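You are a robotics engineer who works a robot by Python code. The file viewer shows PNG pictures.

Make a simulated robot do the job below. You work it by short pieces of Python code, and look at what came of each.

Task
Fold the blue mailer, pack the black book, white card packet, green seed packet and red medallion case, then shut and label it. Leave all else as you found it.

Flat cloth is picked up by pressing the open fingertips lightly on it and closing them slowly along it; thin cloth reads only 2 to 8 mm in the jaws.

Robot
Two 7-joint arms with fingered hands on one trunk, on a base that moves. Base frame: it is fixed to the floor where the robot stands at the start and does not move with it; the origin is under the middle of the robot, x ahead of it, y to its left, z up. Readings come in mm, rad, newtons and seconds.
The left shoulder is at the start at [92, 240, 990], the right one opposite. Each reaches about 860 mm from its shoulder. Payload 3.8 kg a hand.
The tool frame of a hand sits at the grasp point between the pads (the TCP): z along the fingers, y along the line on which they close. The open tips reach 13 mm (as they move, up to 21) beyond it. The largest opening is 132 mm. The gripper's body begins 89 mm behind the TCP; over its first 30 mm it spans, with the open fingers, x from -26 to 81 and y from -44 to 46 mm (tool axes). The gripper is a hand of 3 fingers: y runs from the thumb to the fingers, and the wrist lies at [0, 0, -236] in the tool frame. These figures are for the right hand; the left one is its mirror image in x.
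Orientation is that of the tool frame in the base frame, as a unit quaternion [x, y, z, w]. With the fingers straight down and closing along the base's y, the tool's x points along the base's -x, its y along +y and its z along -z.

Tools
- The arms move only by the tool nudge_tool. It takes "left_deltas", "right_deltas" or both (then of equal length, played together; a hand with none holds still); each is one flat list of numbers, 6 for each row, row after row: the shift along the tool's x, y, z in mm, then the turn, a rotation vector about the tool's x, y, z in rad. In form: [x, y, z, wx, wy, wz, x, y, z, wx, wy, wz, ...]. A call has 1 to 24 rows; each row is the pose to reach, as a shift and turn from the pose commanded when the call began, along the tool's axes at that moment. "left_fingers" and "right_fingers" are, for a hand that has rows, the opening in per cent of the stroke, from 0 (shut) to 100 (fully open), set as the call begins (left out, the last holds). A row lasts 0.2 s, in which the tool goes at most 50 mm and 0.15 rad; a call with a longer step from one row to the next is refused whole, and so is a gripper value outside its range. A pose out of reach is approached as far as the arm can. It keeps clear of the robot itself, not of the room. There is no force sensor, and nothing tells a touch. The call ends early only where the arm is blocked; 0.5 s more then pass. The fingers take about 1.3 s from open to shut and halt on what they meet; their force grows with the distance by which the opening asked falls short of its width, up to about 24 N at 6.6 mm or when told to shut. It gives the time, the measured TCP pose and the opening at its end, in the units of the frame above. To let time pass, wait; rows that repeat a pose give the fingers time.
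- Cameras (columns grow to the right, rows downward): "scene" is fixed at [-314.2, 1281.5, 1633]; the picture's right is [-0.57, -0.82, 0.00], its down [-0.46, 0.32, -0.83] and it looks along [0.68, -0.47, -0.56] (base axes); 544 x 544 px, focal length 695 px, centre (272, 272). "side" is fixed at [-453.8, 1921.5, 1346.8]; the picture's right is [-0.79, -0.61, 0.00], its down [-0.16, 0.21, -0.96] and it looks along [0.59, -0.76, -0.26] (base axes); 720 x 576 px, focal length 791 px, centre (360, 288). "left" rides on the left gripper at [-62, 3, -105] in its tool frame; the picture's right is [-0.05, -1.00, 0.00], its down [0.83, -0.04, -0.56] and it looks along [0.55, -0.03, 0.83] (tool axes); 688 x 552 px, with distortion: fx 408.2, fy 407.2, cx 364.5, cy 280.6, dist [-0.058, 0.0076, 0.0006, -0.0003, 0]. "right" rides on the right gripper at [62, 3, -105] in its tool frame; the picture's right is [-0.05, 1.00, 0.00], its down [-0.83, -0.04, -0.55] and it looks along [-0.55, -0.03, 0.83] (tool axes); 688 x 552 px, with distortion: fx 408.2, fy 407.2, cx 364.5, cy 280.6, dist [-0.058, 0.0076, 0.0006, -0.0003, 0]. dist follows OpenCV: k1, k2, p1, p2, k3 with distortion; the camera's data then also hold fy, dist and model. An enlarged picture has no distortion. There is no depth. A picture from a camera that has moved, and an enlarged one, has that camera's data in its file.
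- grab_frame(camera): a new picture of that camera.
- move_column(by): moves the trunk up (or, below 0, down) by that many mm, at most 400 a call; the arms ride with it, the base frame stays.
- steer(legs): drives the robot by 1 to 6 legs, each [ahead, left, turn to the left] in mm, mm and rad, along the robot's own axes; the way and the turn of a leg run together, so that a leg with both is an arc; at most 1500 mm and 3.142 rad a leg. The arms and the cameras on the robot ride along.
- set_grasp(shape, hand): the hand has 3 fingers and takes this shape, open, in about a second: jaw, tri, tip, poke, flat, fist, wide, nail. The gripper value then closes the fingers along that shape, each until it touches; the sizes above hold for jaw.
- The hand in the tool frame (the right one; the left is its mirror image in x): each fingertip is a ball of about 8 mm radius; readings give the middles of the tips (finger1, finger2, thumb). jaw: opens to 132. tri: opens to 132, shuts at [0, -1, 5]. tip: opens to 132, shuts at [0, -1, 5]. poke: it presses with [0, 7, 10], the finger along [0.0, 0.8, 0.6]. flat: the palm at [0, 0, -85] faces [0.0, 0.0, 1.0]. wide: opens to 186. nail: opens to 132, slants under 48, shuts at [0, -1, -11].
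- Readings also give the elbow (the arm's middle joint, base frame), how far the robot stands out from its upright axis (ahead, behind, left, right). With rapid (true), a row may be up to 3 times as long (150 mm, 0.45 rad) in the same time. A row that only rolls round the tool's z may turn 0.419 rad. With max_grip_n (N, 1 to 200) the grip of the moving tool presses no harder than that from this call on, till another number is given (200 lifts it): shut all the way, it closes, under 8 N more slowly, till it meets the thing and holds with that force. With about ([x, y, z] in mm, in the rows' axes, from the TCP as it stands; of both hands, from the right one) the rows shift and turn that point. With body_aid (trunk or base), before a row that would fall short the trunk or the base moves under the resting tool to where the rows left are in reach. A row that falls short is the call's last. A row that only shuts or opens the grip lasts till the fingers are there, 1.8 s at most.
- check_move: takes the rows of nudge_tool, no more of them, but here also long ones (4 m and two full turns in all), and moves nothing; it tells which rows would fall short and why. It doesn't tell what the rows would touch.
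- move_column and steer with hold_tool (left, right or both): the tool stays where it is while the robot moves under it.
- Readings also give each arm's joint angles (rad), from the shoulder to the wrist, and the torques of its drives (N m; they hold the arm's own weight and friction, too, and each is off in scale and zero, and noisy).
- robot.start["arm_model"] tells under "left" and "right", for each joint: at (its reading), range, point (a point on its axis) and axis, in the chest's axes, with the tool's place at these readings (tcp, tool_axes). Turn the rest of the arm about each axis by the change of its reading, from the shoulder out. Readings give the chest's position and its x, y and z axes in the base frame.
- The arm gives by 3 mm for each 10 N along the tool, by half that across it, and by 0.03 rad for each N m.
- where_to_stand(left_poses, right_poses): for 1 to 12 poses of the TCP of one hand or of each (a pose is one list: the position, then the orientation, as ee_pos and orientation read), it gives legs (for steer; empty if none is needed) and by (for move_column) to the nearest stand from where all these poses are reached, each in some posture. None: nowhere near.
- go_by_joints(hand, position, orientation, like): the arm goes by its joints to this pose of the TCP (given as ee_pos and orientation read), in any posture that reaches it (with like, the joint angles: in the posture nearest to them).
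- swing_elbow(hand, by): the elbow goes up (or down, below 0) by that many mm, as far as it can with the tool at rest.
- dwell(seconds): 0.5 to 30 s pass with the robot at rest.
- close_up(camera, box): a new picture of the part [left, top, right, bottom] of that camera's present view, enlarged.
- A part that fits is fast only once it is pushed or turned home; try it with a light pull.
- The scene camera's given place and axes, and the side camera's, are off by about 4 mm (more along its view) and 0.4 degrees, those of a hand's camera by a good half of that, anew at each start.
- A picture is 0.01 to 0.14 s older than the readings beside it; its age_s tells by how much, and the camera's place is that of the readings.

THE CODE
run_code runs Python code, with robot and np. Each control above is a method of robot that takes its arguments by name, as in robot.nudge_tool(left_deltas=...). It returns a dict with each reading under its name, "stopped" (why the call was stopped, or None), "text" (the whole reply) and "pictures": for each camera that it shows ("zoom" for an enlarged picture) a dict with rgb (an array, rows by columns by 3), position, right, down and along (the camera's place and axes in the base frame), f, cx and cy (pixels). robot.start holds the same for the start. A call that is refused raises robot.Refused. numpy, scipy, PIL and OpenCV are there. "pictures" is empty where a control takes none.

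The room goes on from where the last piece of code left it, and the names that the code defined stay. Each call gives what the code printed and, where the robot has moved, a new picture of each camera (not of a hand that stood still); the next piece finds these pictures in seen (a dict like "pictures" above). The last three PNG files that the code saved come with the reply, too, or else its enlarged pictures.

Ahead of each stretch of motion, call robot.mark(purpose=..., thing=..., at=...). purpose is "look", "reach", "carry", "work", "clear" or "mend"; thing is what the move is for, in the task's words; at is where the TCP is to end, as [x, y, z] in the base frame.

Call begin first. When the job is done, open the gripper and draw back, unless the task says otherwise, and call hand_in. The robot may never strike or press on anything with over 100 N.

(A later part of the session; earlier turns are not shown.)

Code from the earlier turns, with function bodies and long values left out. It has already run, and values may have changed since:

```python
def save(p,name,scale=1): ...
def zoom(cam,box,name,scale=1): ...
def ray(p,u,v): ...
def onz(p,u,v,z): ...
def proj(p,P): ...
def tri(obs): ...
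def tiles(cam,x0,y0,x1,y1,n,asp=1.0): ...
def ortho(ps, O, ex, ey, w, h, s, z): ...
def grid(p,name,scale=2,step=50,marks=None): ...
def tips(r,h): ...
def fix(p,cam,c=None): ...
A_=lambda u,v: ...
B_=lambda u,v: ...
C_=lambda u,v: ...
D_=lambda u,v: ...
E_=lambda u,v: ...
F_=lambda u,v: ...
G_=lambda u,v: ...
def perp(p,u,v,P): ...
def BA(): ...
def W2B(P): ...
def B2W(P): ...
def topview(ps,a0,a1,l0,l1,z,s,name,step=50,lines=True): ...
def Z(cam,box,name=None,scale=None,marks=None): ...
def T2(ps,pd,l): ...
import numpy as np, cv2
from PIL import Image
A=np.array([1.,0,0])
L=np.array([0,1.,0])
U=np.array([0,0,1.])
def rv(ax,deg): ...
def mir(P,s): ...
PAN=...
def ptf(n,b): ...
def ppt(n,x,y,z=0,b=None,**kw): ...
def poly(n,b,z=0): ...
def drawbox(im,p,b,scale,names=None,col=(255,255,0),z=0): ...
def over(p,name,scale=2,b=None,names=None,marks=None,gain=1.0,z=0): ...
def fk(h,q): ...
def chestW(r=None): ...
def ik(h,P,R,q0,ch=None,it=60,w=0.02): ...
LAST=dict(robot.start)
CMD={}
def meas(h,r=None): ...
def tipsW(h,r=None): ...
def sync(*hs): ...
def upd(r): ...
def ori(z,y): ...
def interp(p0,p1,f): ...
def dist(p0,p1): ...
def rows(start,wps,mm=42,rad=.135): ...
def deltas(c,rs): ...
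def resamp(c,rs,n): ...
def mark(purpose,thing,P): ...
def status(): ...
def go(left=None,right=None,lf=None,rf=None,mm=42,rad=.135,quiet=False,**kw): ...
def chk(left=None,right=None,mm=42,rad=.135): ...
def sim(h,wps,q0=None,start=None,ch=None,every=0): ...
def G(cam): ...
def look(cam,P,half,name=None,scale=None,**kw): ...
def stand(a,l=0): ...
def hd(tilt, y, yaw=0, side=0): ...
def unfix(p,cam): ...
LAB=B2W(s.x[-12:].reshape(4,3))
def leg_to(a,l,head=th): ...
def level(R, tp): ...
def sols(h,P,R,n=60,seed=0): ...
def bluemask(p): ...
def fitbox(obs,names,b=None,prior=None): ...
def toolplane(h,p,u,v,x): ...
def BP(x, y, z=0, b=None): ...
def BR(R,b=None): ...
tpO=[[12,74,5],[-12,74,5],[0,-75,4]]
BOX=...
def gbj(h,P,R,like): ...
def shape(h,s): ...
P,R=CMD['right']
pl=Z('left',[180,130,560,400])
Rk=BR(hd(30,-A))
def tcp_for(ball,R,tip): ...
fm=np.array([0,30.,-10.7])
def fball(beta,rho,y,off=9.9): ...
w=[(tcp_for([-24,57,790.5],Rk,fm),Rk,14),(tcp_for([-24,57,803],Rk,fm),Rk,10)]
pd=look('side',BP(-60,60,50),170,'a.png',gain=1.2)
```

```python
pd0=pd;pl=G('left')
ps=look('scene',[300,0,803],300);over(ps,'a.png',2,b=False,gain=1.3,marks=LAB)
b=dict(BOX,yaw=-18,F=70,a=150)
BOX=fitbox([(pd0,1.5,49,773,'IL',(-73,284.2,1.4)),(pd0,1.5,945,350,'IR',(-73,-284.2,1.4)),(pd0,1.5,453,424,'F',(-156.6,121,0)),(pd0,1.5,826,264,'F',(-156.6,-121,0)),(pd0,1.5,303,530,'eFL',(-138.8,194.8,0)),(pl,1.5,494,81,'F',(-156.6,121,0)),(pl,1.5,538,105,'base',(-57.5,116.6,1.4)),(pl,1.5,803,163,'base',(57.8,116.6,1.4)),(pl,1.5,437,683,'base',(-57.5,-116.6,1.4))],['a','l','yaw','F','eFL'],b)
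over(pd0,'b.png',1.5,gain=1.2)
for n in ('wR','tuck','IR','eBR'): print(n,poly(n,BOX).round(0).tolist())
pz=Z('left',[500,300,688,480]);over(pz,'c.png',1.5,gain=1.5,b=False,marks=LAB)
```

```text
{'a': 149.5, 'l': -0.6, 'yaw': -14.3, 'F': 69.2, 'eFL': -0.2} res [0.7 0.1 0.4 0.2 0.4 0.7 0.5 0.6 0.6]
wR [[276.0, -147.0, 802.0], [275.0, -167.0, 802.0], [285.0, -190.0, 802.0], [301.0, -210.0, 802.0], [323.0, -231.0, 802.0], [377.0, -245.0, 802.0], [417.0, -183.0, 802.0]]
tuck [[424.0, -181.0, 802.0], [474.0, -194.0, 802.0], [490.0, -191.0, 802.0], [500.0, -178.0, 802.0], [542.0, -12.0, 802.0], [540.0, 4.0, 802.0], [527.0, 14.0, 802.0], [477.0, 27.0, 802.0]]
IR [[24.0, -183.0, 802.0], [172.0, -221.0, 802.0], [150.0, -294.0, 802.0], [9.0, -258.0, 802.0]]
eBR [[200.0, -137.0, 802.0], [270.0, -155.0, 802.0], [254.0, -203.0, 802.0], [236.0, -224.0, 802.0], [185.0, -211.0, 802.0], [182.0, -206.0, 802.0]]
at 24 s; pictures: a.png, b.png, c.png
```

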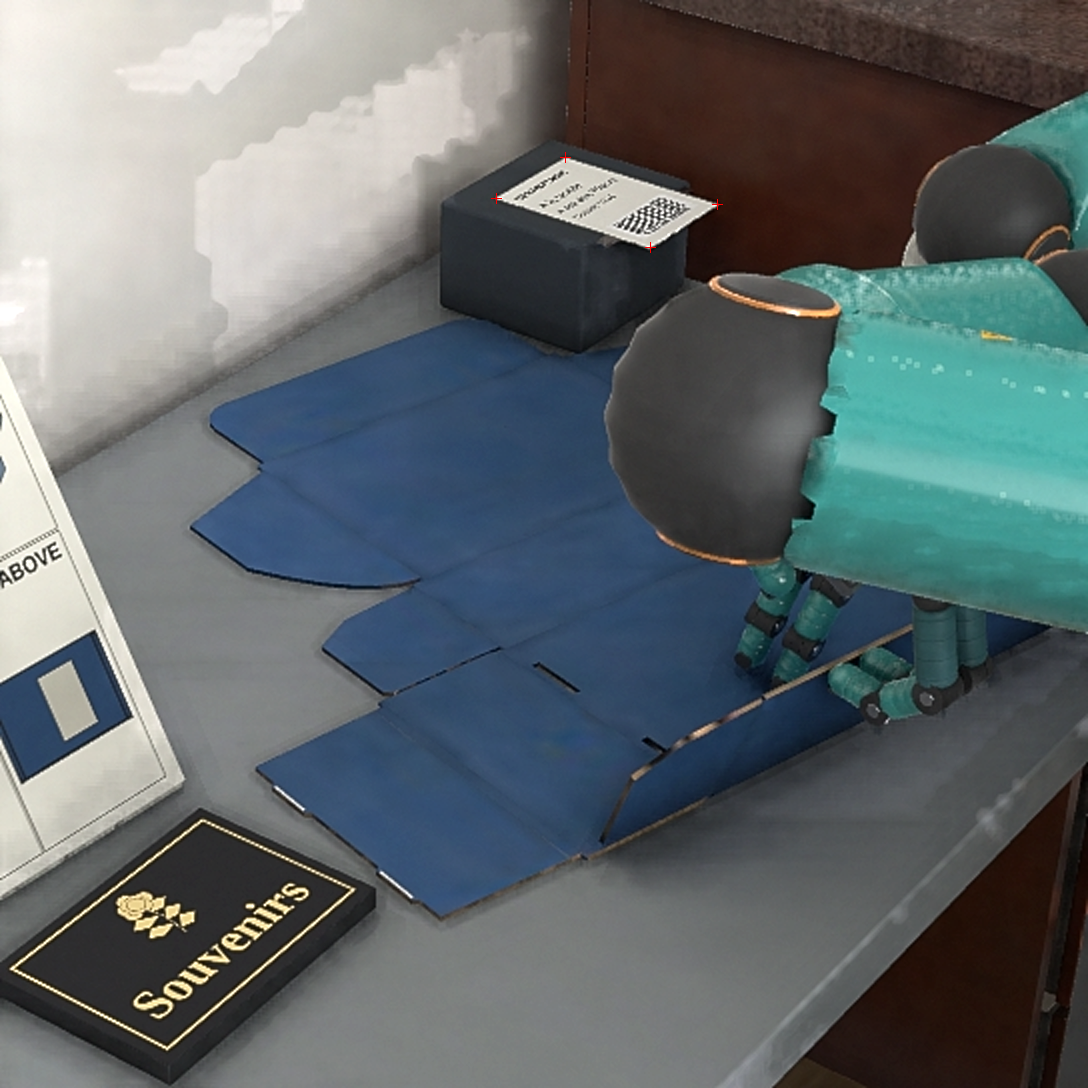

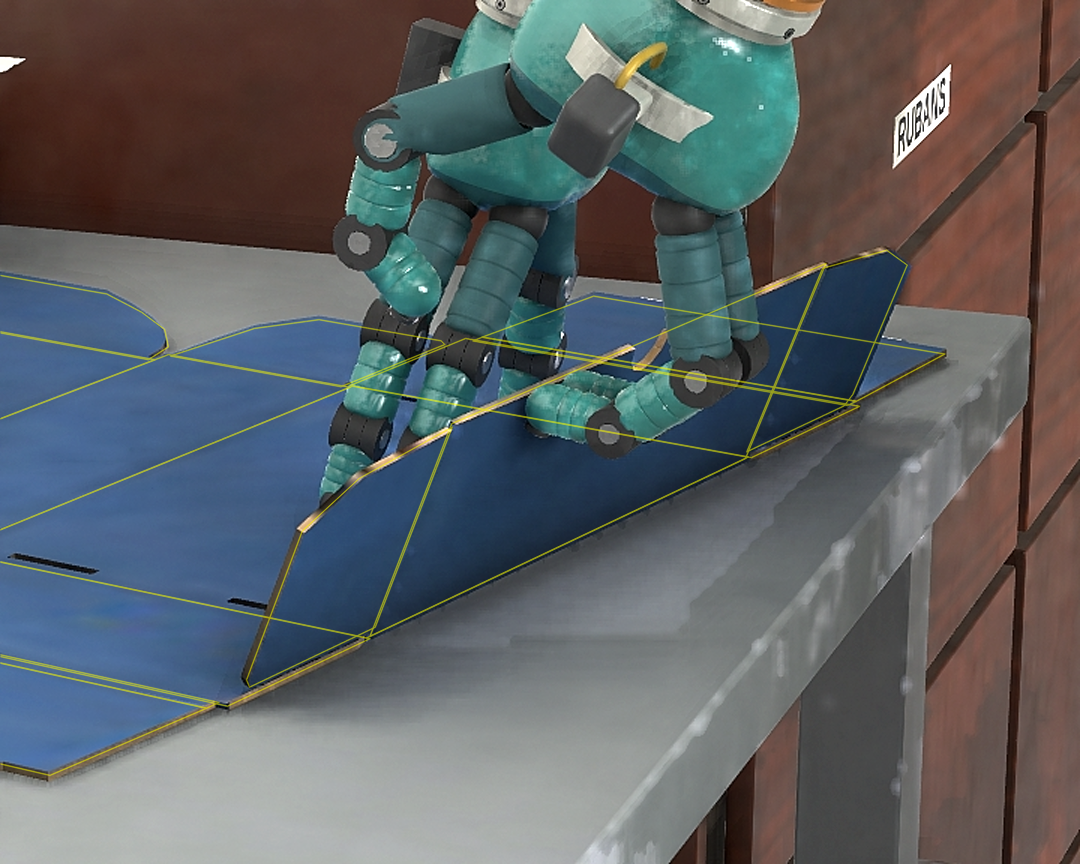

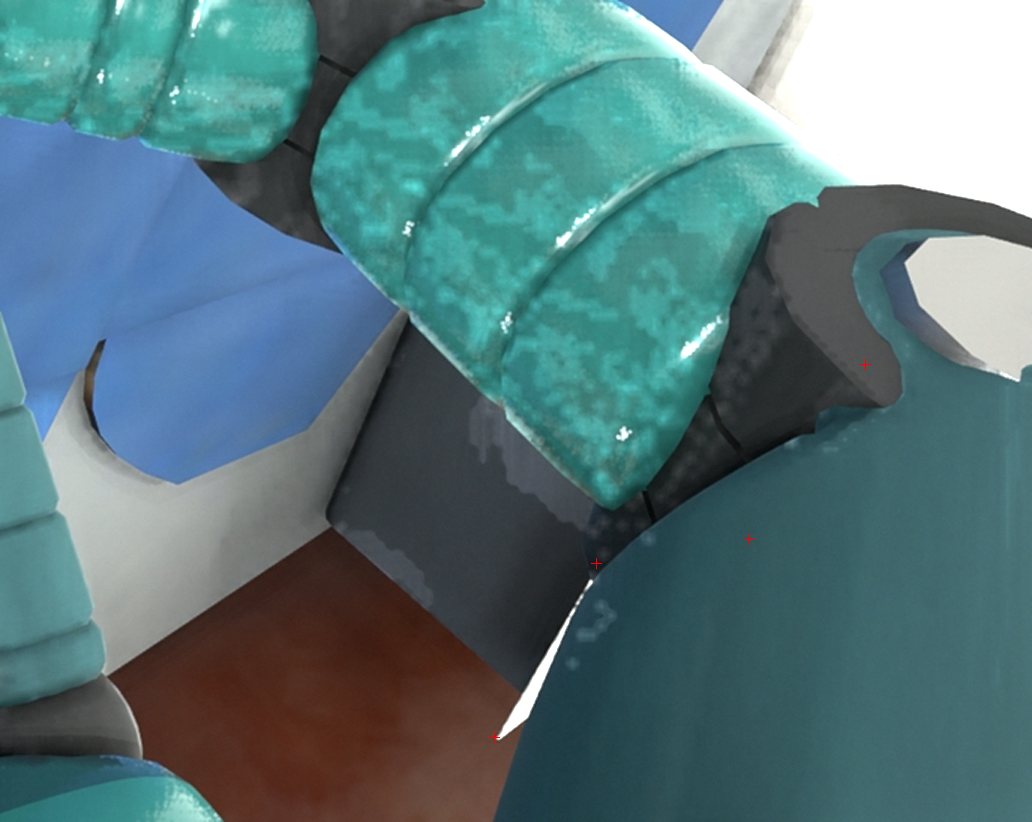

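```python
P,R=CMD['left'];xb=BR(np.eye(3))[:,0];yb=BR(np.eye(3))[:,1]
mark('clear','front wall of the blue mailer',P-xb*45+yb*30+U*20)
r=go(left=[(P-xb*25,None,12),(P-xb*45+yb*30+U*20,None,20)])
print(LAST['left_joint torques'])
pd=look('side',BP(-60,60,50),170,'a.png',gain=1.2)
pl=G('left');over(pl,'b.png',1.5,gain=1.2)
```

```text
left [ 50.6 128.7 892.9] err [0.1 0.7 0. ] [ 0.1 -0.3  0.1] w 42.2 nail q [ 1.95  1.17 -1.59  2.42 -2.15  1.33  1.74] elb [ -73.  425. 1184.]
right [127.1 -36.1 816.3] err [0.1 1.9 3.4] [-0.3 -0.   0.1] w 131.6 jaw q [ 1.68  0.7  -1.28  1.69  1.21 -1.45 -0.16] elb [ -15. -320. 1073.]
[11.15, 1.98, 5.01, 0.63, -0.29, 0.25, -0.08]
at 25 s; pictures: scene, left, side, a.png, b.png
```

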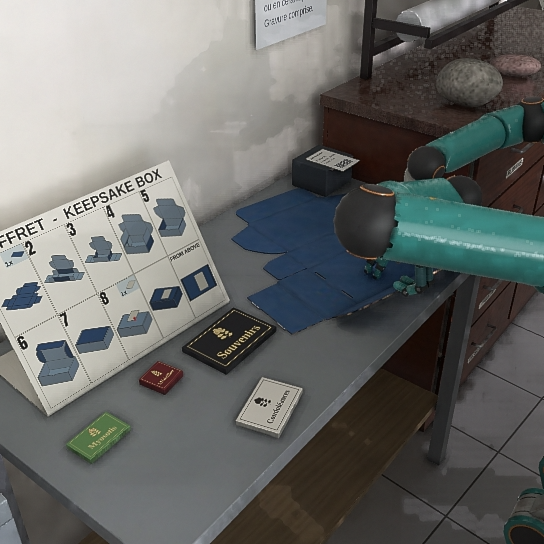

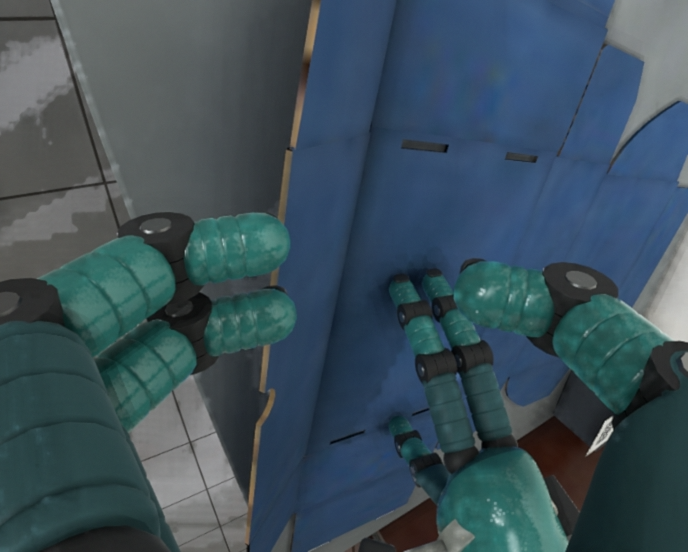

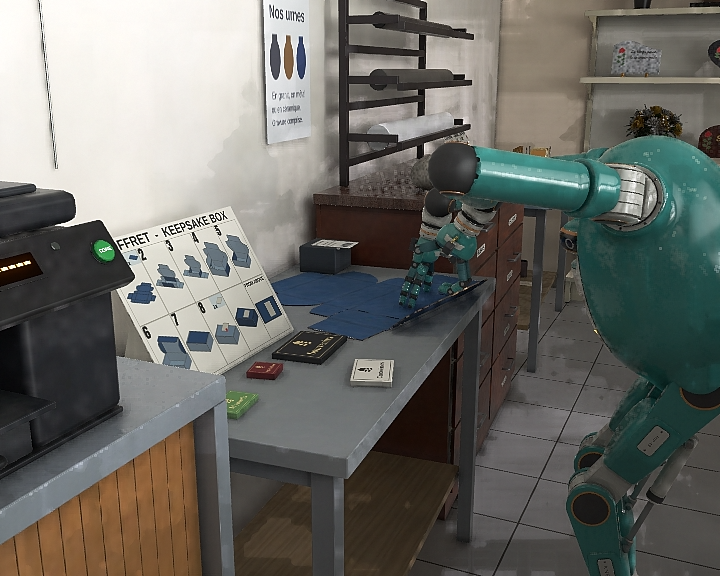

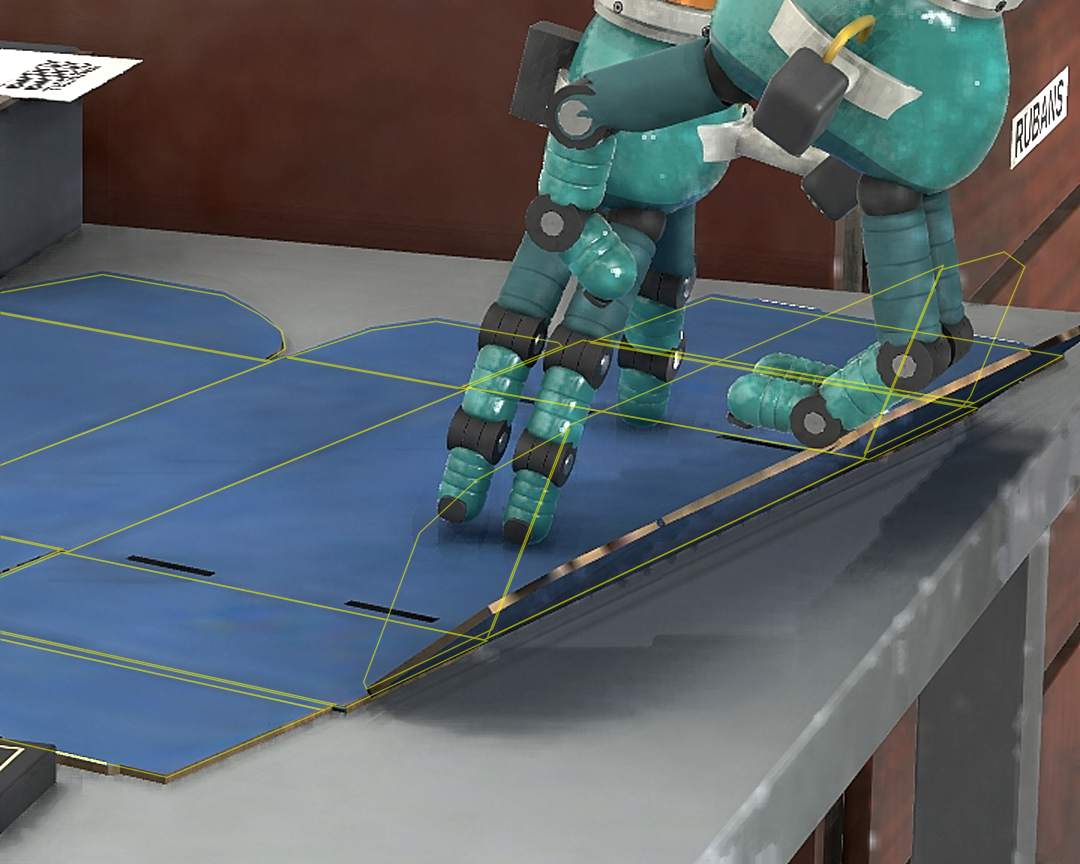

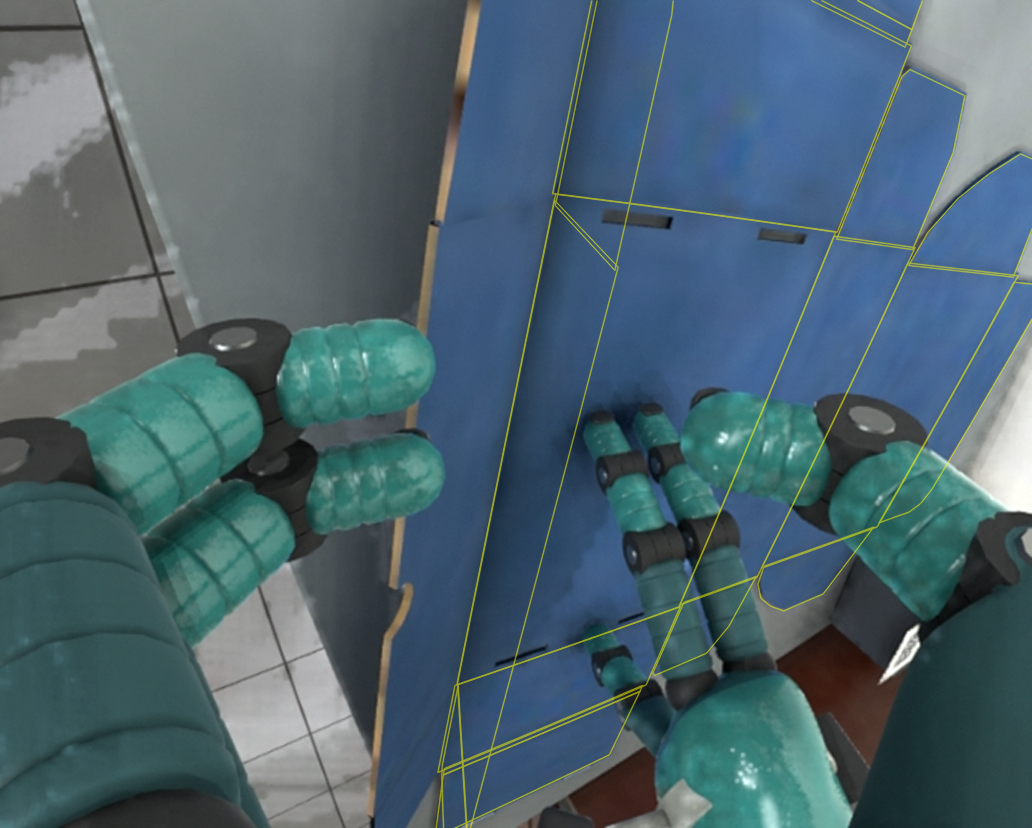

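```python
BOX=fitbox([(pd,1.5,662,519,'F',(-156.6,121,0)),(pd,1.5,494,609,'eFL',(-138.8,194.8,0)),(pl,1.5,433,226,'F',(-156.6,121,0)),(pd,1.5,1028,352,'F',(-156.6,-121,0))],['F'])
```

```text
{'F': 38.4} res [0.7 0.4 0.6 0.9]
at 25 s; pictures: none, as the robot has not moved
```

```python
lib2=r'''
def chain(base,tip,slant,sg):
    # 2D (y,z); sg=+1 fingers, -1 thumb ; slant deg inward
    s=np.radians(slant);d=np.array(tip,float)-22.4*np.array([-sg*np.sin(s),np.cos(s)]);b=np.array(base,float);v=d-b;D=min(np.linalg.norm(v),83.4);u=v/np.linalg.norm(v)
    x=(50**2-33.5**2+D*D)/(2*D);hh=np.sqrt(max(50**2-x*x,0));n=np.array([u[1],-u[0]])*sg
    return [b,b+u*x+n*hh,d,np.array(tip,float)]
JSL=lambda w:-5*(w/132)
def handpts(h,w,sh='jaw'):
    if sh=='nail' and w<=50: ty,tz,sl=w/2+8.7,-11,65
    else: ty,tz,sl=w/2+8.3,5,JSL(w)
    S=[];N=[]
    for x,sg,nm in ((12,1,'f1'),(-12,1,'f2'),(0,-1,'th')):
        c=chain((31*sg,-89),(sg*ty,tz),sl,sg)
        for k,(r_,n) in enumerate(((10.5,6),(9.8,5),(8.3,4))):
            for f in np.linspace(0,1,n)[(0 if k==0 else 1):]:
                p=c[k]+(c[k+1]-c[k])*f;S.append((x,p[0],p[1],r_+(1 if (f==1 and k<2) else 0)));N.append(nm+('pmd'[k] if not(k==2 and f==1) else 'T'))
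    for y in (-24,0,25):
        for x in (-7,7):
            for z in (-106,-122): S.append((x,y,z,21));N.append('palm')
    for z,r_ in ((-145,32),(-170,35),(-200,42),(-236,44)): S.append((0,0,z,r_));N.append('wrist')
    S.append((68,3,-113,16));N.append('cam');S.append((45,3,-122,8));N.append('cam');S.append((55,3,-140,8));N.append('cam')
    for z in (-111,-122,-133): S.append((-35,2,z,11));N.append('dbox')
    S=np.array(S,float)
    if h=='left': S[:,0]*=-1
    return S,np.array(N)
def handW(h,P,R,w,sh='jaw'):
    S,N=handpts(h,w,sh);return S[:,:3]@R.T+P,S[:,3],N
def dpoly(C,n,b):
    R,t=ptf(n,b);Q=(C-t)@R;pg=np.array(PAN[n][3]);a_=pg;b_=np.roll(pg,-1,0);ab=b_-a_
    f=np.clip(((Q[:,None,:2]-a_)*ab).sum(-1)/(ab*ab).sum(-1),0,1);de=np.linalg.norm(Q[:,None,:2]-(a_+f[...,None]*ab),axis=-1).min(1)
    cr=ab[:,0]*(Q[:,None,1]-a_[:,1])-ab[:,1]*(Q[:,None,0]-a_[:,0]);ins=(cr>=0).all(1)|(cr<=0).all(1)
    return np.hypot(np.where(ins,0,de),np.maximum(abs(Q[:,2])-1.4,0))
def dbox(C,lo,hi): return np.linalg.norm(np.maximum(np.maximum(np.array(lo)-C,C-np.array(hi)),0),axis=1)
OBS={'table':((-12.5,-332,760),(575,787,801)),'cab':((35,-900,0),(600,-322,1001)),'disp':((408,-312,800),(525,-194,876)),'label':((378,-294,875),(410,-217,877))}
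ITEMS={'book':((172,304,800),(281,459,814)),'white':((10,408,800),(112,534,814))}
def clear(h,P,R,w,sh='jaw',b=None,other=None,lim=12,skip=()):
    C,r_,N=handW(h,np.array(P,float),R,w,sh);b=b or BOX;out=[]
    def add(n,d):
        d=d-r_;i=d.argmin()
        if d[i]<lim and n not in skip: out.append(f'{n}:{N[i]} {d[i]:.0f}')
    for n in PAN: add(n,dpoly(C,n,b))
    for n,(lo,hi) in {**OBS,**ITEMS}.items(): add(n,dbox(C,lo,hi))
    bd=np.array([156,0,257.]);bd/=np.linalg.norm(bd);Q=C-[306,283,806];s=Q@bd;add('board',np.sqrt((Q@np.cross(L,bd))**2+np.minimum(Q[:,1],0)**2+np.maximum(np.maximum(-s,s-305),0)**2))
    if other is not None:
        C2,r2,N2=handW('right' if h=='left' else 'left',*other);D=np.linalg.norm(C[:,None]-C2,axis=-1)-r2;j=D.argmin(1);d=D.min(1);i=(d-r_).argmin()
        if (d-r_)[i]<lim+8: out.append(f'other {N2[j[i]]}:{N[i]} {(d-r_)[i]:.0f}')
    return out
def cur(h): return (*meas(h),LAST[h+'_grip_width'],LAST[h+'_shape'])
def clearpath(h,wps,w,sh='jaw',b=None,other=None,start=None,lim=12,skip=(),mm=20):
    last=None
    for P,R in rows(start or CMD[h],[x[:2] for x in wps],mm,.1):
        o=clear(h,P,R,w,sh,b,other,lim,skip)
        if o: print('  ',P.round(0),o)
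def drawhand(im,p,scale,h,P,R,w,sh):
    C,r_,N=handW(h,P,R,w,sh);CB=W2B(C);q=proj(p,CB)*scale;Zd=(CB-p['position'])@p['along']
    for (u,v),rr,z in zip(q,r_,Zd): cv2.circle(im,(int(u),int(v)),int(rr*p['f']*scale/z),(255,0,0),1,cv2.LINE_AA)
'''
open('lib2.py','w').write(lib2);exec(lib2)
p=look('side',BP(-60,60,140),250)
im=cv2.resize(p['rgb'],None,fx=1.5,fy=1.5,interpolation=cv2.INTER_CUBIC)
for h in ('left','right'): drawhand(im,p,1.5,h,*cur(h))
Image.fromarray(im).save('a.png')
print(clear('left',*cur('left'),other=cur('right')),clear('right',*cur('right')))
```

```text
[] ['base:thT -2', 'SR:thT 4', 'table:thT 1']
at 25 s; pictures: a.png
```

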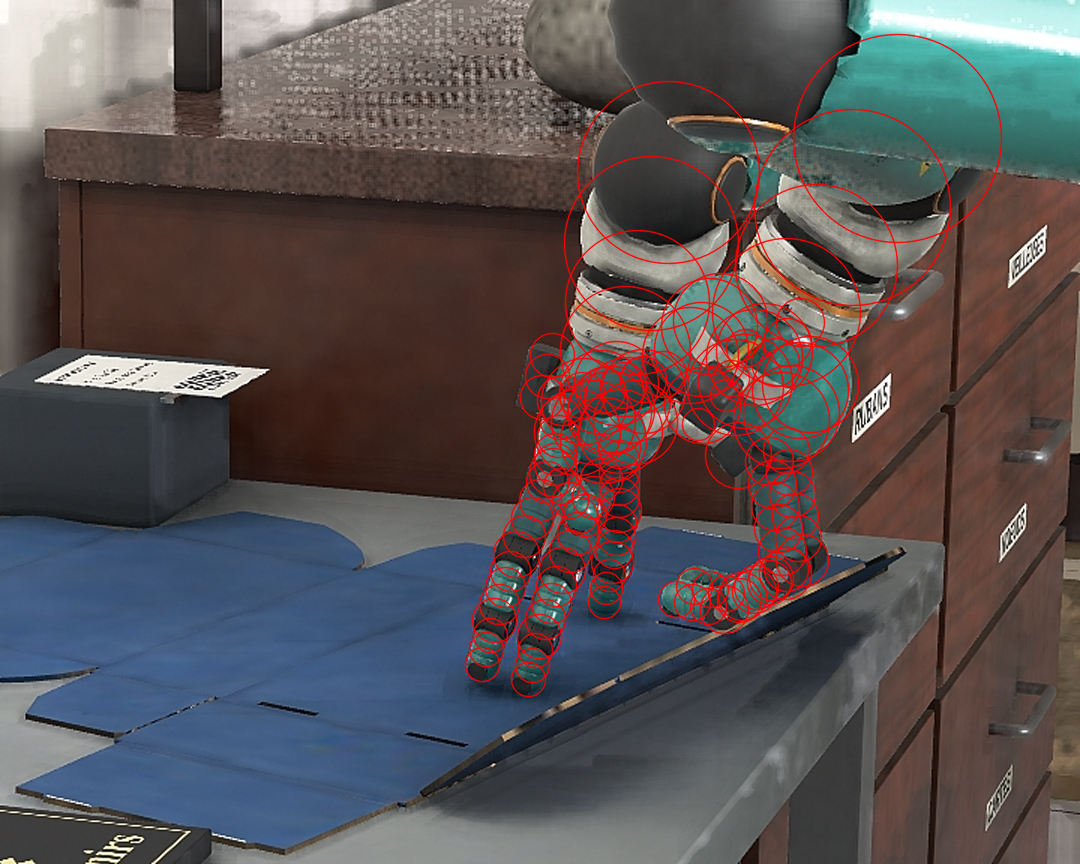

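```python
BT=dict(BOX,a=52,l=10,yaw=0)
zw=np.array([0.26,-0.74,-0.62]);zw/=np.linalg.norm(zw)
def wingR(th_): t=np.radians(th_);return ori(zw,[np.sin(t),0,-np.cos(t)])
def wingstate(B_,b0,load=1.):
    return dict(b0,B=B_,lid=15*load,wL=13*load)
def wingpose(B_,b0,load=1.,x=215,y=146):
    b=wingstate(B_,b0,load);R=BR(wingR(B_+b['lid']),b0);ball=ppt('wL',x,y,-9.7,b=b);return tcp_for(ball,R,fm),R,b
Rhold,dzh=level(hd(38,L),tpO)
hold=(BP(-25,-25,11-dzh-1.5,BT),Rhold,132,'jaw')
W=[]
for B_,ld in [(10,.2),(15,.5),(25,.8),(40,1),(55,1),(70,1),(85,1),(100,1),(112,1),(122,1),(130,1)]:
    P,R,b=wingpose(B_,BT,ld);W.append((P,R));print(B_,P.round(0),clear('left',P,R,43,'nail',b,hold,lim=10),'| hold',clear('right',*hold,b=b,skip=('base','table')))
Phov=W[0][0]+np.array([-10,70,25])
q=sim('left',[((120,230,930),interp(CMD['left'],(Phov,W[0][1]),.5)[1]),(Phov,W[0][1])],every=4)
q=sim('left',W,q,start=(Phov,W[0][1]),every=4)
```

```text
10 [267. 129. 837.] ['wL:f2T -0', 'table:f2m -3'] | hold ['F:cam 0']
15 [256. 129. 853.] ['wL:f2T -0'] | hold ['F:cam 0']
25 [236. 130. 877.] ['wL:f1T -0'] | hold ['F:cam 0']
40 [204. 134. 900.] ['wL:f1T -1'] | hold ['F:cam 0']
55 [172. 138. 915.] ['wL:f1T -1'] | hold ['F:cam 0']
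70 [138. 142. 923.] ['wL:f1T -2'] | hold ['F:cam 0']
85 [103. 146. 923.] ['wL:f1T -2'] | hold ['F:cam 0']
100 [ 70. 150. 913.] ['wL:f1T -2'] | hold ['F:cam 0']
112 [ 46. 153. 900.] ['wL:f1T -1'] | hold ['F:cam 0']
122 [ 28. 156. 885.] ['wL:f1T -1'] | hold ['F:cam 0', 'tuck:wrist 1']
130 [ 16. 158. 871.] ['wL:f1T -1'] | hold ['F:cam 0', 'lid:dbox -11', 'tuck:wrist -34']
   [ 62. 145. 899.] [ 1.93  1.28 -1.6   2.43 -2.19  1.21  1.56] 0.0 [ -96.  453. 1187.]
   [108. 213. 924.] [ 1.87  1.66 -1.64  2.27 -1.96  0.61  0.63] 0.0 [-196.  521. 1199.]
   [188. 214. 896.] [ 1.64  1.48 -1.49  1.77 -0.96  0.47 -0.87] 0.0 [-151.  505. 1155.]
left rows 12 worst 0.0 margins [1.04 0.86 0.89 0.09 0.66 0.8  1.41] end q [ 1.48  1.12 -1.23  1.16 -0.7   0.89 -1.59] elbow [ -86.  447. 1078.]
   [262. 164. 850.] [ 1.49  1.06 -1.25  1.16 -0.73  0.82 -1.55] 0.0 [ -74.  431. 1070.]
   [250. 129. 861.] [ 1.5   1.06 -1.23  1.29 -0.84  0.75 -1.73] 0.0 [ -74.  432. 1073.]
   [214. 133. 893.] [ 1.45  1.19 -1.14  1.51 -0.95  0.74 -2.04] 0.0 [ -99.  462. 1086.]
   [155. 140. 919.] [ 1.35  1.35 -1.02  1.8  -1.06  0.7  -2.36] 0.0 [-140.  499. 1099.]
   [ 87. 148. 918.] [ 1.14  1.49 -0.87  2.06 -1.15  0.63 -2.67] 0.0 [-188.  528. 1107.]
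   [ 37. 154. 892.] [ 0.86  1.54 -0.68  2.21 -1.26  0.57 -2.95] 0.0 [-226.  543. 1097.]
left rows 23 worst 14.9 margins [1.46 1.02 1.29 0.25 1.25 1.06 0.03] end q [ 0.41  1.17 -0.12  2.26 -1.61  0.95 -2.97] elbow [-278.  528.  974.]
at 25 s; pictures: none, as the robot has not moved
```

```python
def wingR(th_): t=np.radians(min(th_,100));return ori(zw,[np.sin(t),0,-np.cos(t)])
Rw0=wingR(10);Phov=np.array([255,235,875.])
Rd,dzd=level(hd(8,L),tpO)
f1=np.array([12,74,5.])
ball=ppt('F',-79.2-45,106,9.7);print(ball)
Pd=tcp_for(ball+A*6,Rd,f1)
P=CMD['right'][0]
wl=[((120,235,930),interp(CMD['left'],(Phov,Rw0),.5)[1]),(Phov,Rw0)]
wr=[(P+U*22,None,6),(Pd+np.array([15,-20,3]),Rd,20),(Pd,Rd,12)]
RL=rows(CMD['left'],wl);RR=rows(CMD['right'],wr);n=max(len(RL),len(RR));RL=resamp(CMD['left'],RL,n);RR=resamp(CMD['right'],RR,n)
bad=False
for (a_,b_),(c_,d_) in zip(RL,RR):
    o=clear('left',a_,b_,43,'nail',other=(c_,d_,132,'jaw'));o2=clear('right',c_,d_,132,'jaw',lim=6);print(a_.round(0),o,c_.round(0),o2)
    if any('other' in s and int(s.split()[-1])<8 for s in o): bad=True
if not bad:
    mark('reach','front wall of the blue mailer',Pd)
    r=go(left=wl,right=wr)
```

```text
[ 70.45277888 128.88038809 837.92830746]
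[ 62. 146. 899.] [] [127. -38. 818.] ['base:thT -1', 'SR:thT 3', 'table:thT 2']
[ 74. 164. 905.] [] [127. -38. 823.] ['base:thT 4']
[ 85. 182. 911.] [] [127. -38. 828.] []
[ 97. 199. 918.] [] [127. -38. 833.] []
[108. 217. 924.] [] [123. -27. 837.] []
[120. 235. 930.] [] [118. -11. 839.] []
[142. 235. 921.] [] [112.   6. 842.] []
[165. 235. 912.] [] [107.  23. 844.] []
[188. 235. 902.] [] [102.  36. 846.] []
[210. 235. 893.] [] [ 97.  43. 845.] []
[232. 235. 884.] [] [ 92.  49. 844.] []
[255. 235. 875.] [] [ 88.  55. 843.] ['F:f1T 4']
left [254.5 235.8 873.1] err [-0.5  0.8 -1.9] [-0.3  0.3 -0.2] w 42.2 nail q [ 1.5   1.18 -1.28  1.12 -0.59  0.96 -1.61] elb [ -92.  456. 1092.]
right [ 86.7  55.6 845.8] err [-1.2  0.8  2.6] [ 0.1 -0.3 -0.2] w 131.6 jaw q [ 1.78  0.48 -1.27  1.59  1.31 -1.54 -0.08] elb [   0. -242. 1085.]
at 28 s; pictures: scene, right, left, side
```

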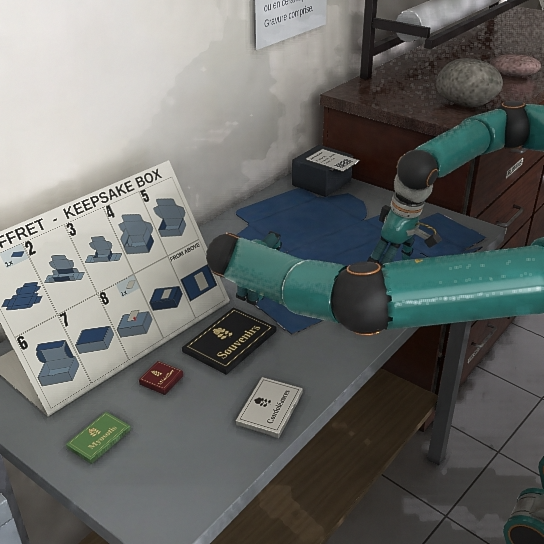

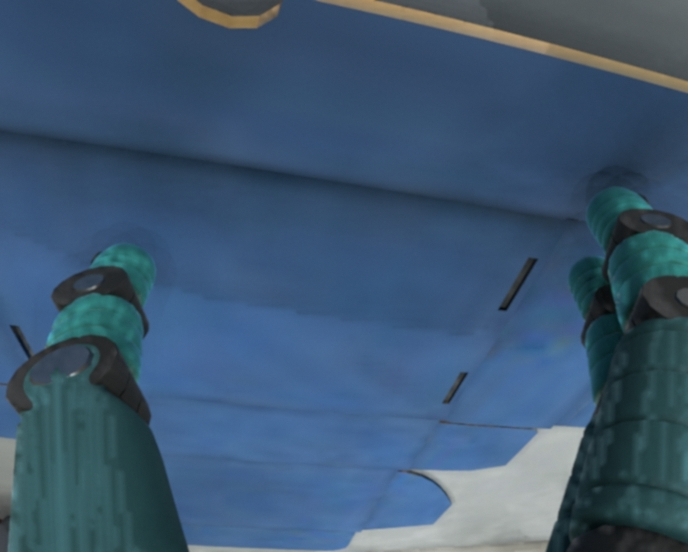

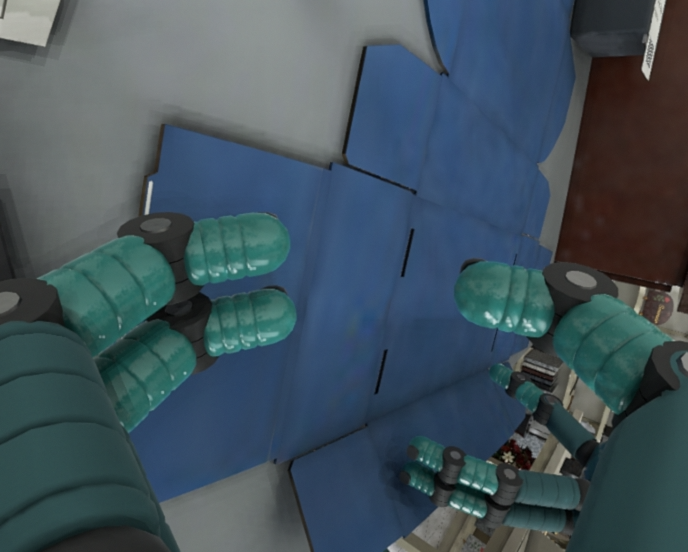

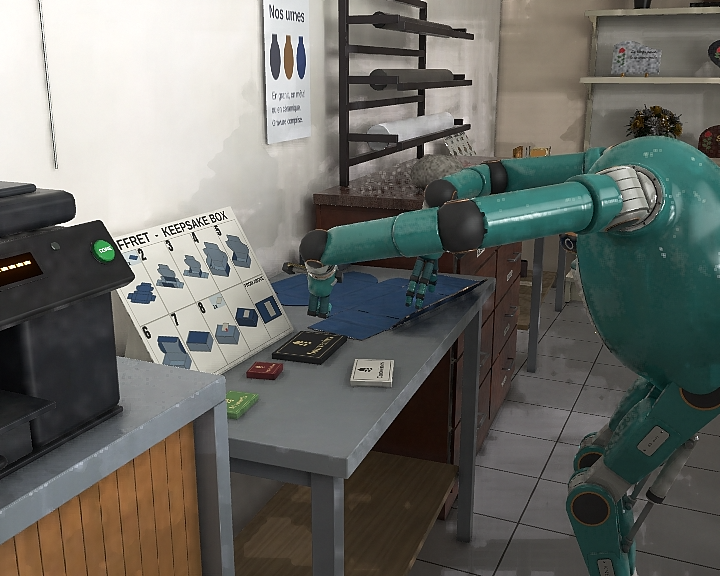

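```python
P=CMD['right'][0];Pe=tcp_for([-59,118,836],Rd,f1)
mark('work','blue mailer',Pe)
r=go(right=[(P+np.array([-14,-1,-2]),None,7),(Pe+A*8,None,17),(Pe,None,8)])
print(tipsW('right').round(1))
BOX.update(a=52,l=10,yaw=0)
pl=G('left');over(pl,'a.png',1.5,z=1.4);pr=G('right');over(pr,'b.png',1.5,z=1.4)
pd=look('side',BP(30,100,20),260,'c.png',z=1.4)
```

```text
left [254.8 235.7 873.5] err [-0.2  0.7 -1.5] [-0.2  0.3  0.1] w 42.2 nail q [ 1.51  1.19 -1.29  1.12 -0.6   0.95 -1.6 ] elb [ -95.  458. 1091.]
right [-47.1  45.1 841.8] err [0.6 1.2 0.5] [ 0.1 -0.3 -0.2] w 131.9 jaw q [ 1.73  0.48 -1.28  2.05  1.26 -1.65  0.35] elb [  -2. -247. 1066.]
[[-58.8 119.7 836.3]
 [-34.7 119.3 840.5]
 [-46.1 -31.2 836.9]]
at 31 s; pictures: scene, right, side, a.png, b.png, c.png
```

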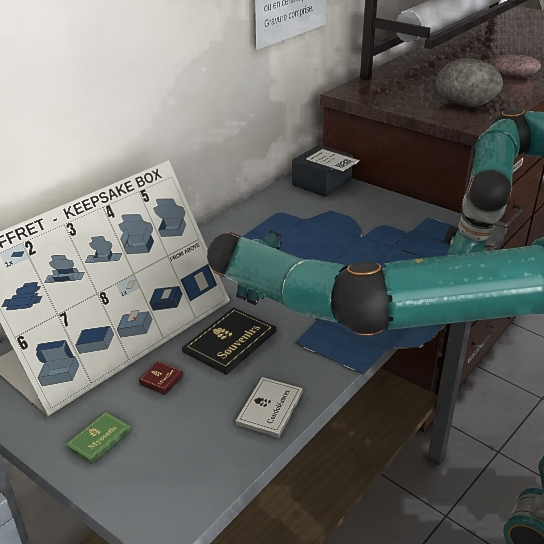

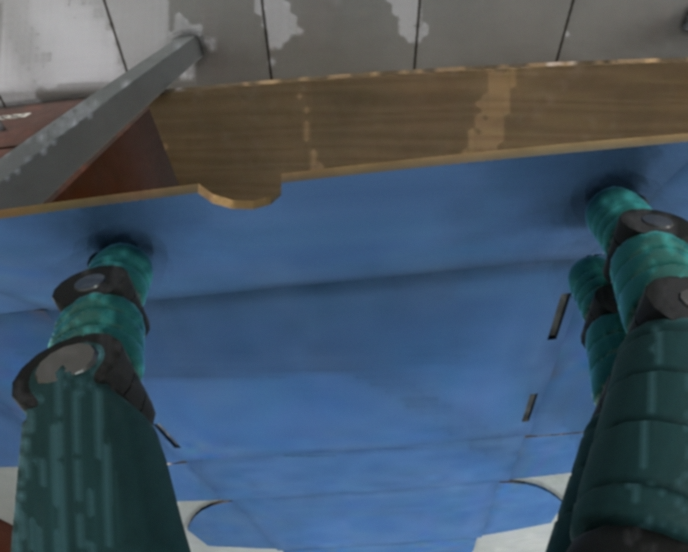

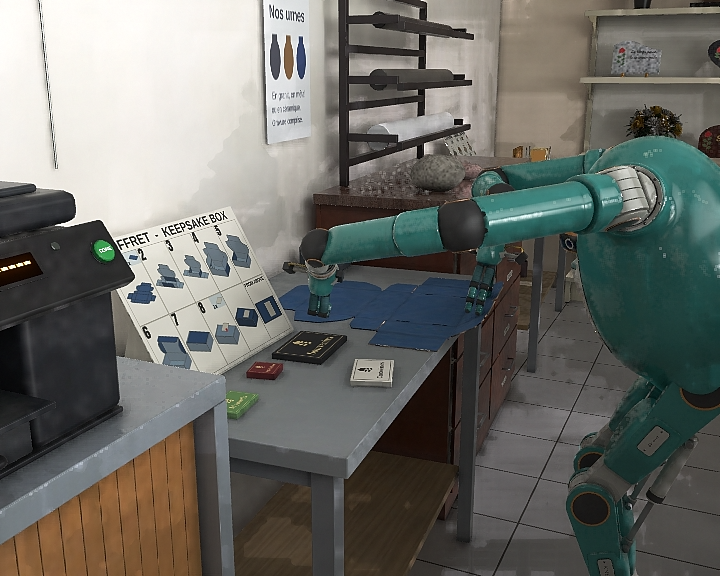

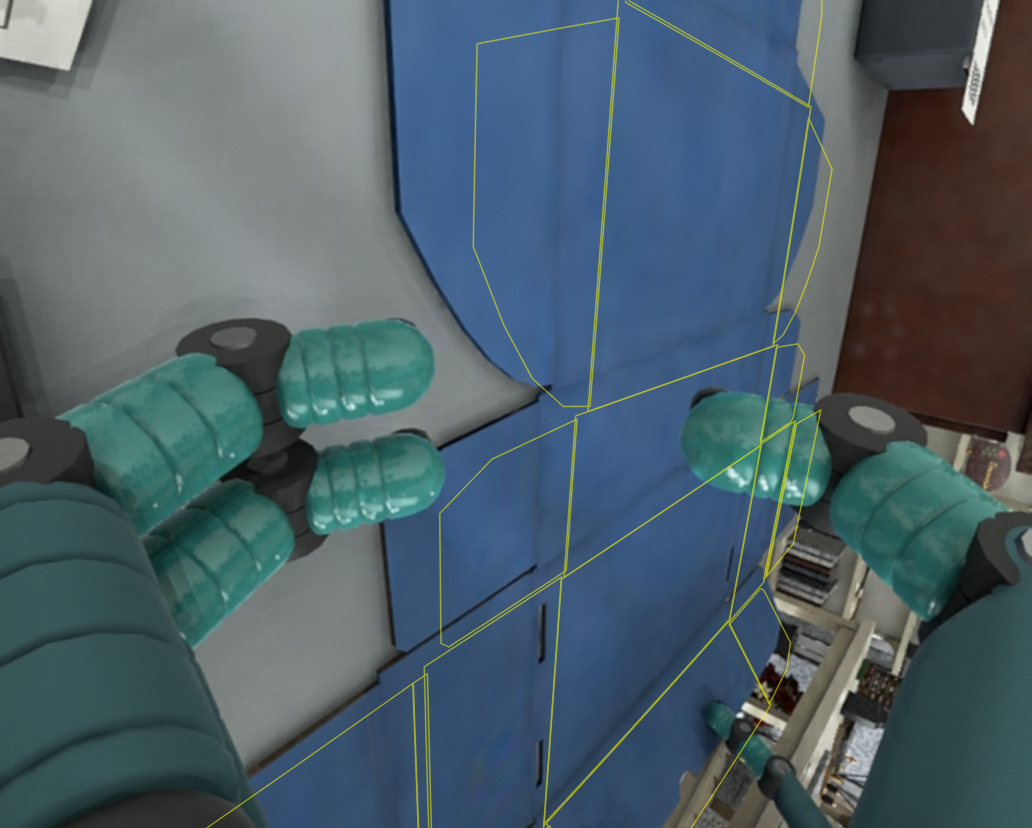

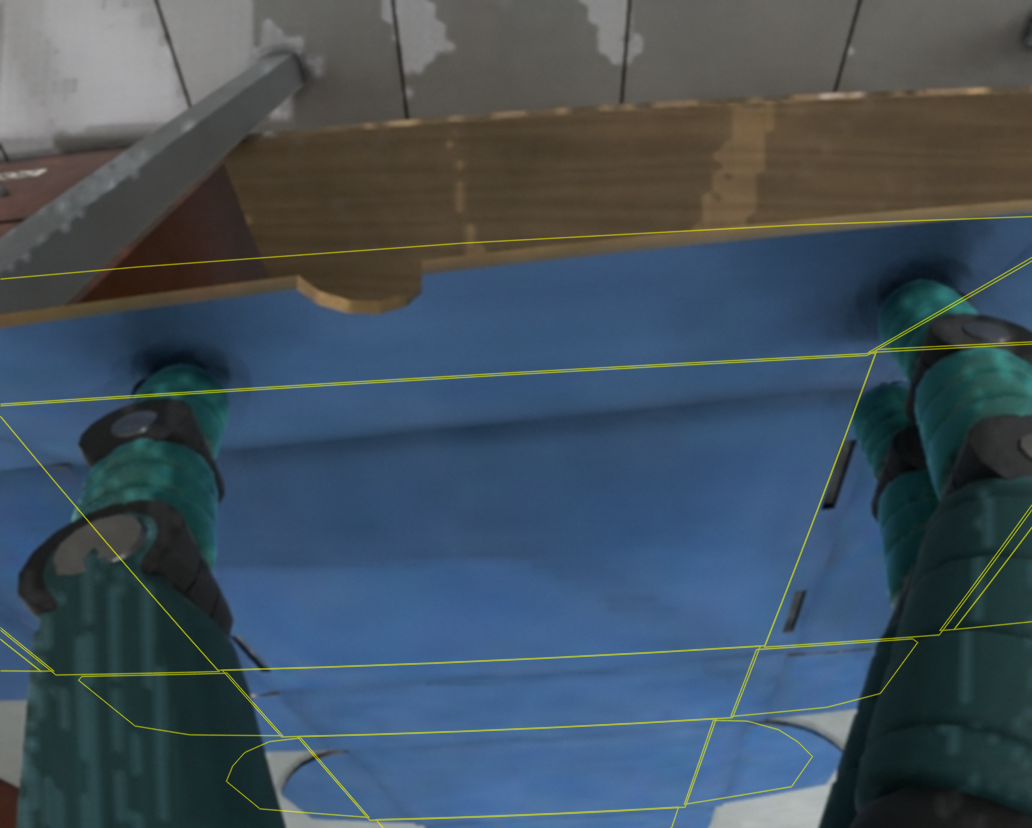

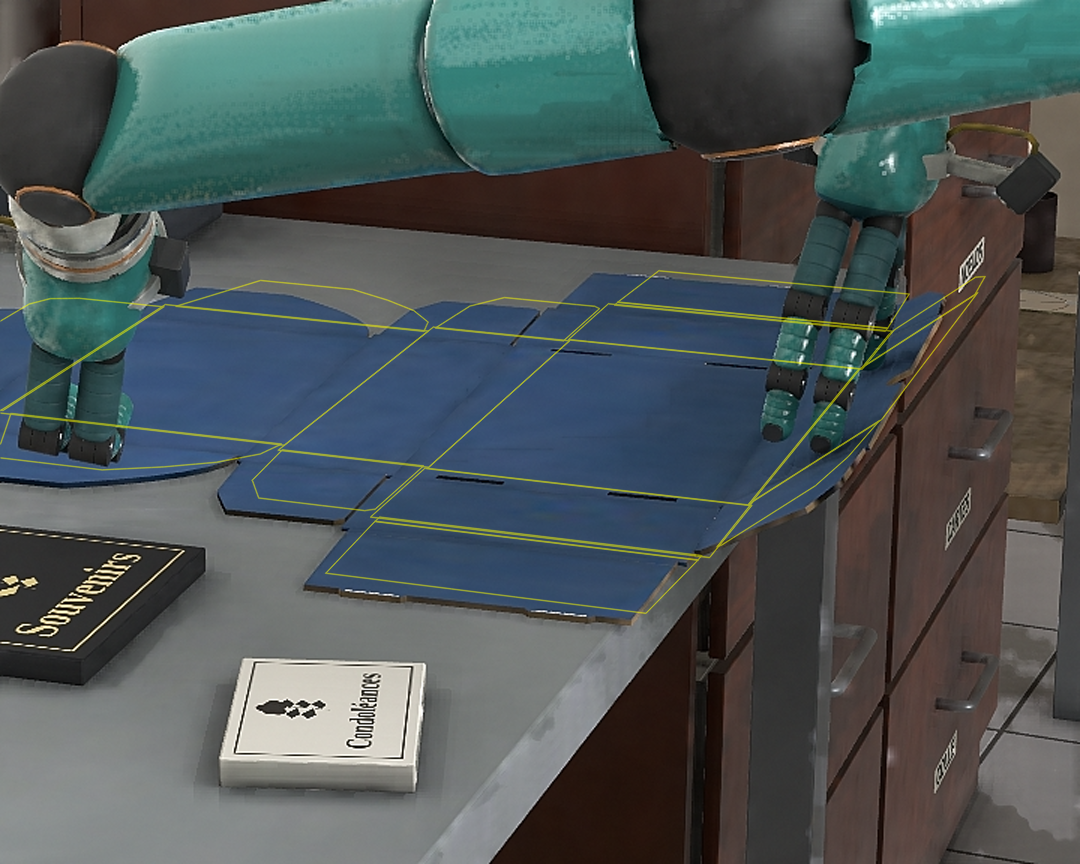

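```python
BOX=fitbox([(pd,1.5,305,585,'IL',(73,284.2,1.4)),(pd,1.5,632,619,'IL',(-73,284.2,1.4)),(pd,1.5,593,274,'IR',(73,-284.2,1.4)),(pd,1.5,442,302,'eBR',(138.8,-194.8,1.4)),(pl,1.5,401,210,'wL',(224.7,181,1.4)),(pl,1.5,542,604,'base',(57.8,116.6,1.4)),(pl,1.5,539,785,'base',(-57.5,116.6,1.4)),(pr,1.5,853,442,'base',(-57.5,116.6,1.4)),(pr,1.5,789,630,'base',(57.8,116.6,1.4)),(pr,1.5,298,284,'F',(-156.6,-11.4,0)),(pr,1.5,423,266,'F',(-156.6,11.4,0))],['a','l','yaw','F'])
print(BP(-79.2,-121).round(1),BP(-79.2,121).round(1),BP(-73,284).round(1))
```

```text
{'a': 71.1, 'l': 23.5, 'yaw': 3.2, 'F': 27.9} res [0.5 0.4 0.9 0.1 1.6 2.  1.9 0.7 2.1 1.  1.6]
[  -1.1 -101.8  801. ] [-14.7 139.8 801. ] [-17.7 302.9 801. ]
at 31 s; pictures: none, as the robot has not moved
```

```python
P,R=CMD['right'];print(tipsW('left').round(0))
R2=rv(U,-3.0)@R
P1=P+np.array([-22,0,0]);P2=P1+np.array([-7,0,-16])
mark('work','blue mailer',P2)
r=go(right=[(P1,R2,8),(P2,R2,5)])
print(tipsW('right').round(1))
BOX.update(a=50,l=20,yaw=0.3,pitch=-13,z=14,F=27,B=-5)
pl=G('left');over(pl,'a.png',1.5,z=1.4);pr=G('right');over(pr,'b.png',1.5,z=1.4)
pd=look('side',BP(100,100,20),300,'c.png',z=1.4)
```

```text
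[[264. 266. 860.]
 [241. 260. 857.]
 [251. 224. 906.]]
left [254.8 235.7 873.5] err [-0.2  0.7 -1.5] [-0.2  0.3  0.1] w 42.2 nail q [ 1.51  1.19 -1.29  1.12 -0.6   0.95 -1.6 ] elb [ -95.  458. 1091.]
right [-77.2  43.7 828.2] err [-0.5 -0.3  2.9] [-0.2  0.   0.1] w 131.9 jaw q [ 1.7   0.44 -1.31  2.11  1.22 -1.68  0.48] elb [  -6. -239. 1054.]
[[-85.3 118.7 822.4]
 [-61.3 117.1 826.5]
 [-79.9 -32.6 823.6]]
at 33 s; pictures: scene, right, side, a.png, b.png, c.png
```

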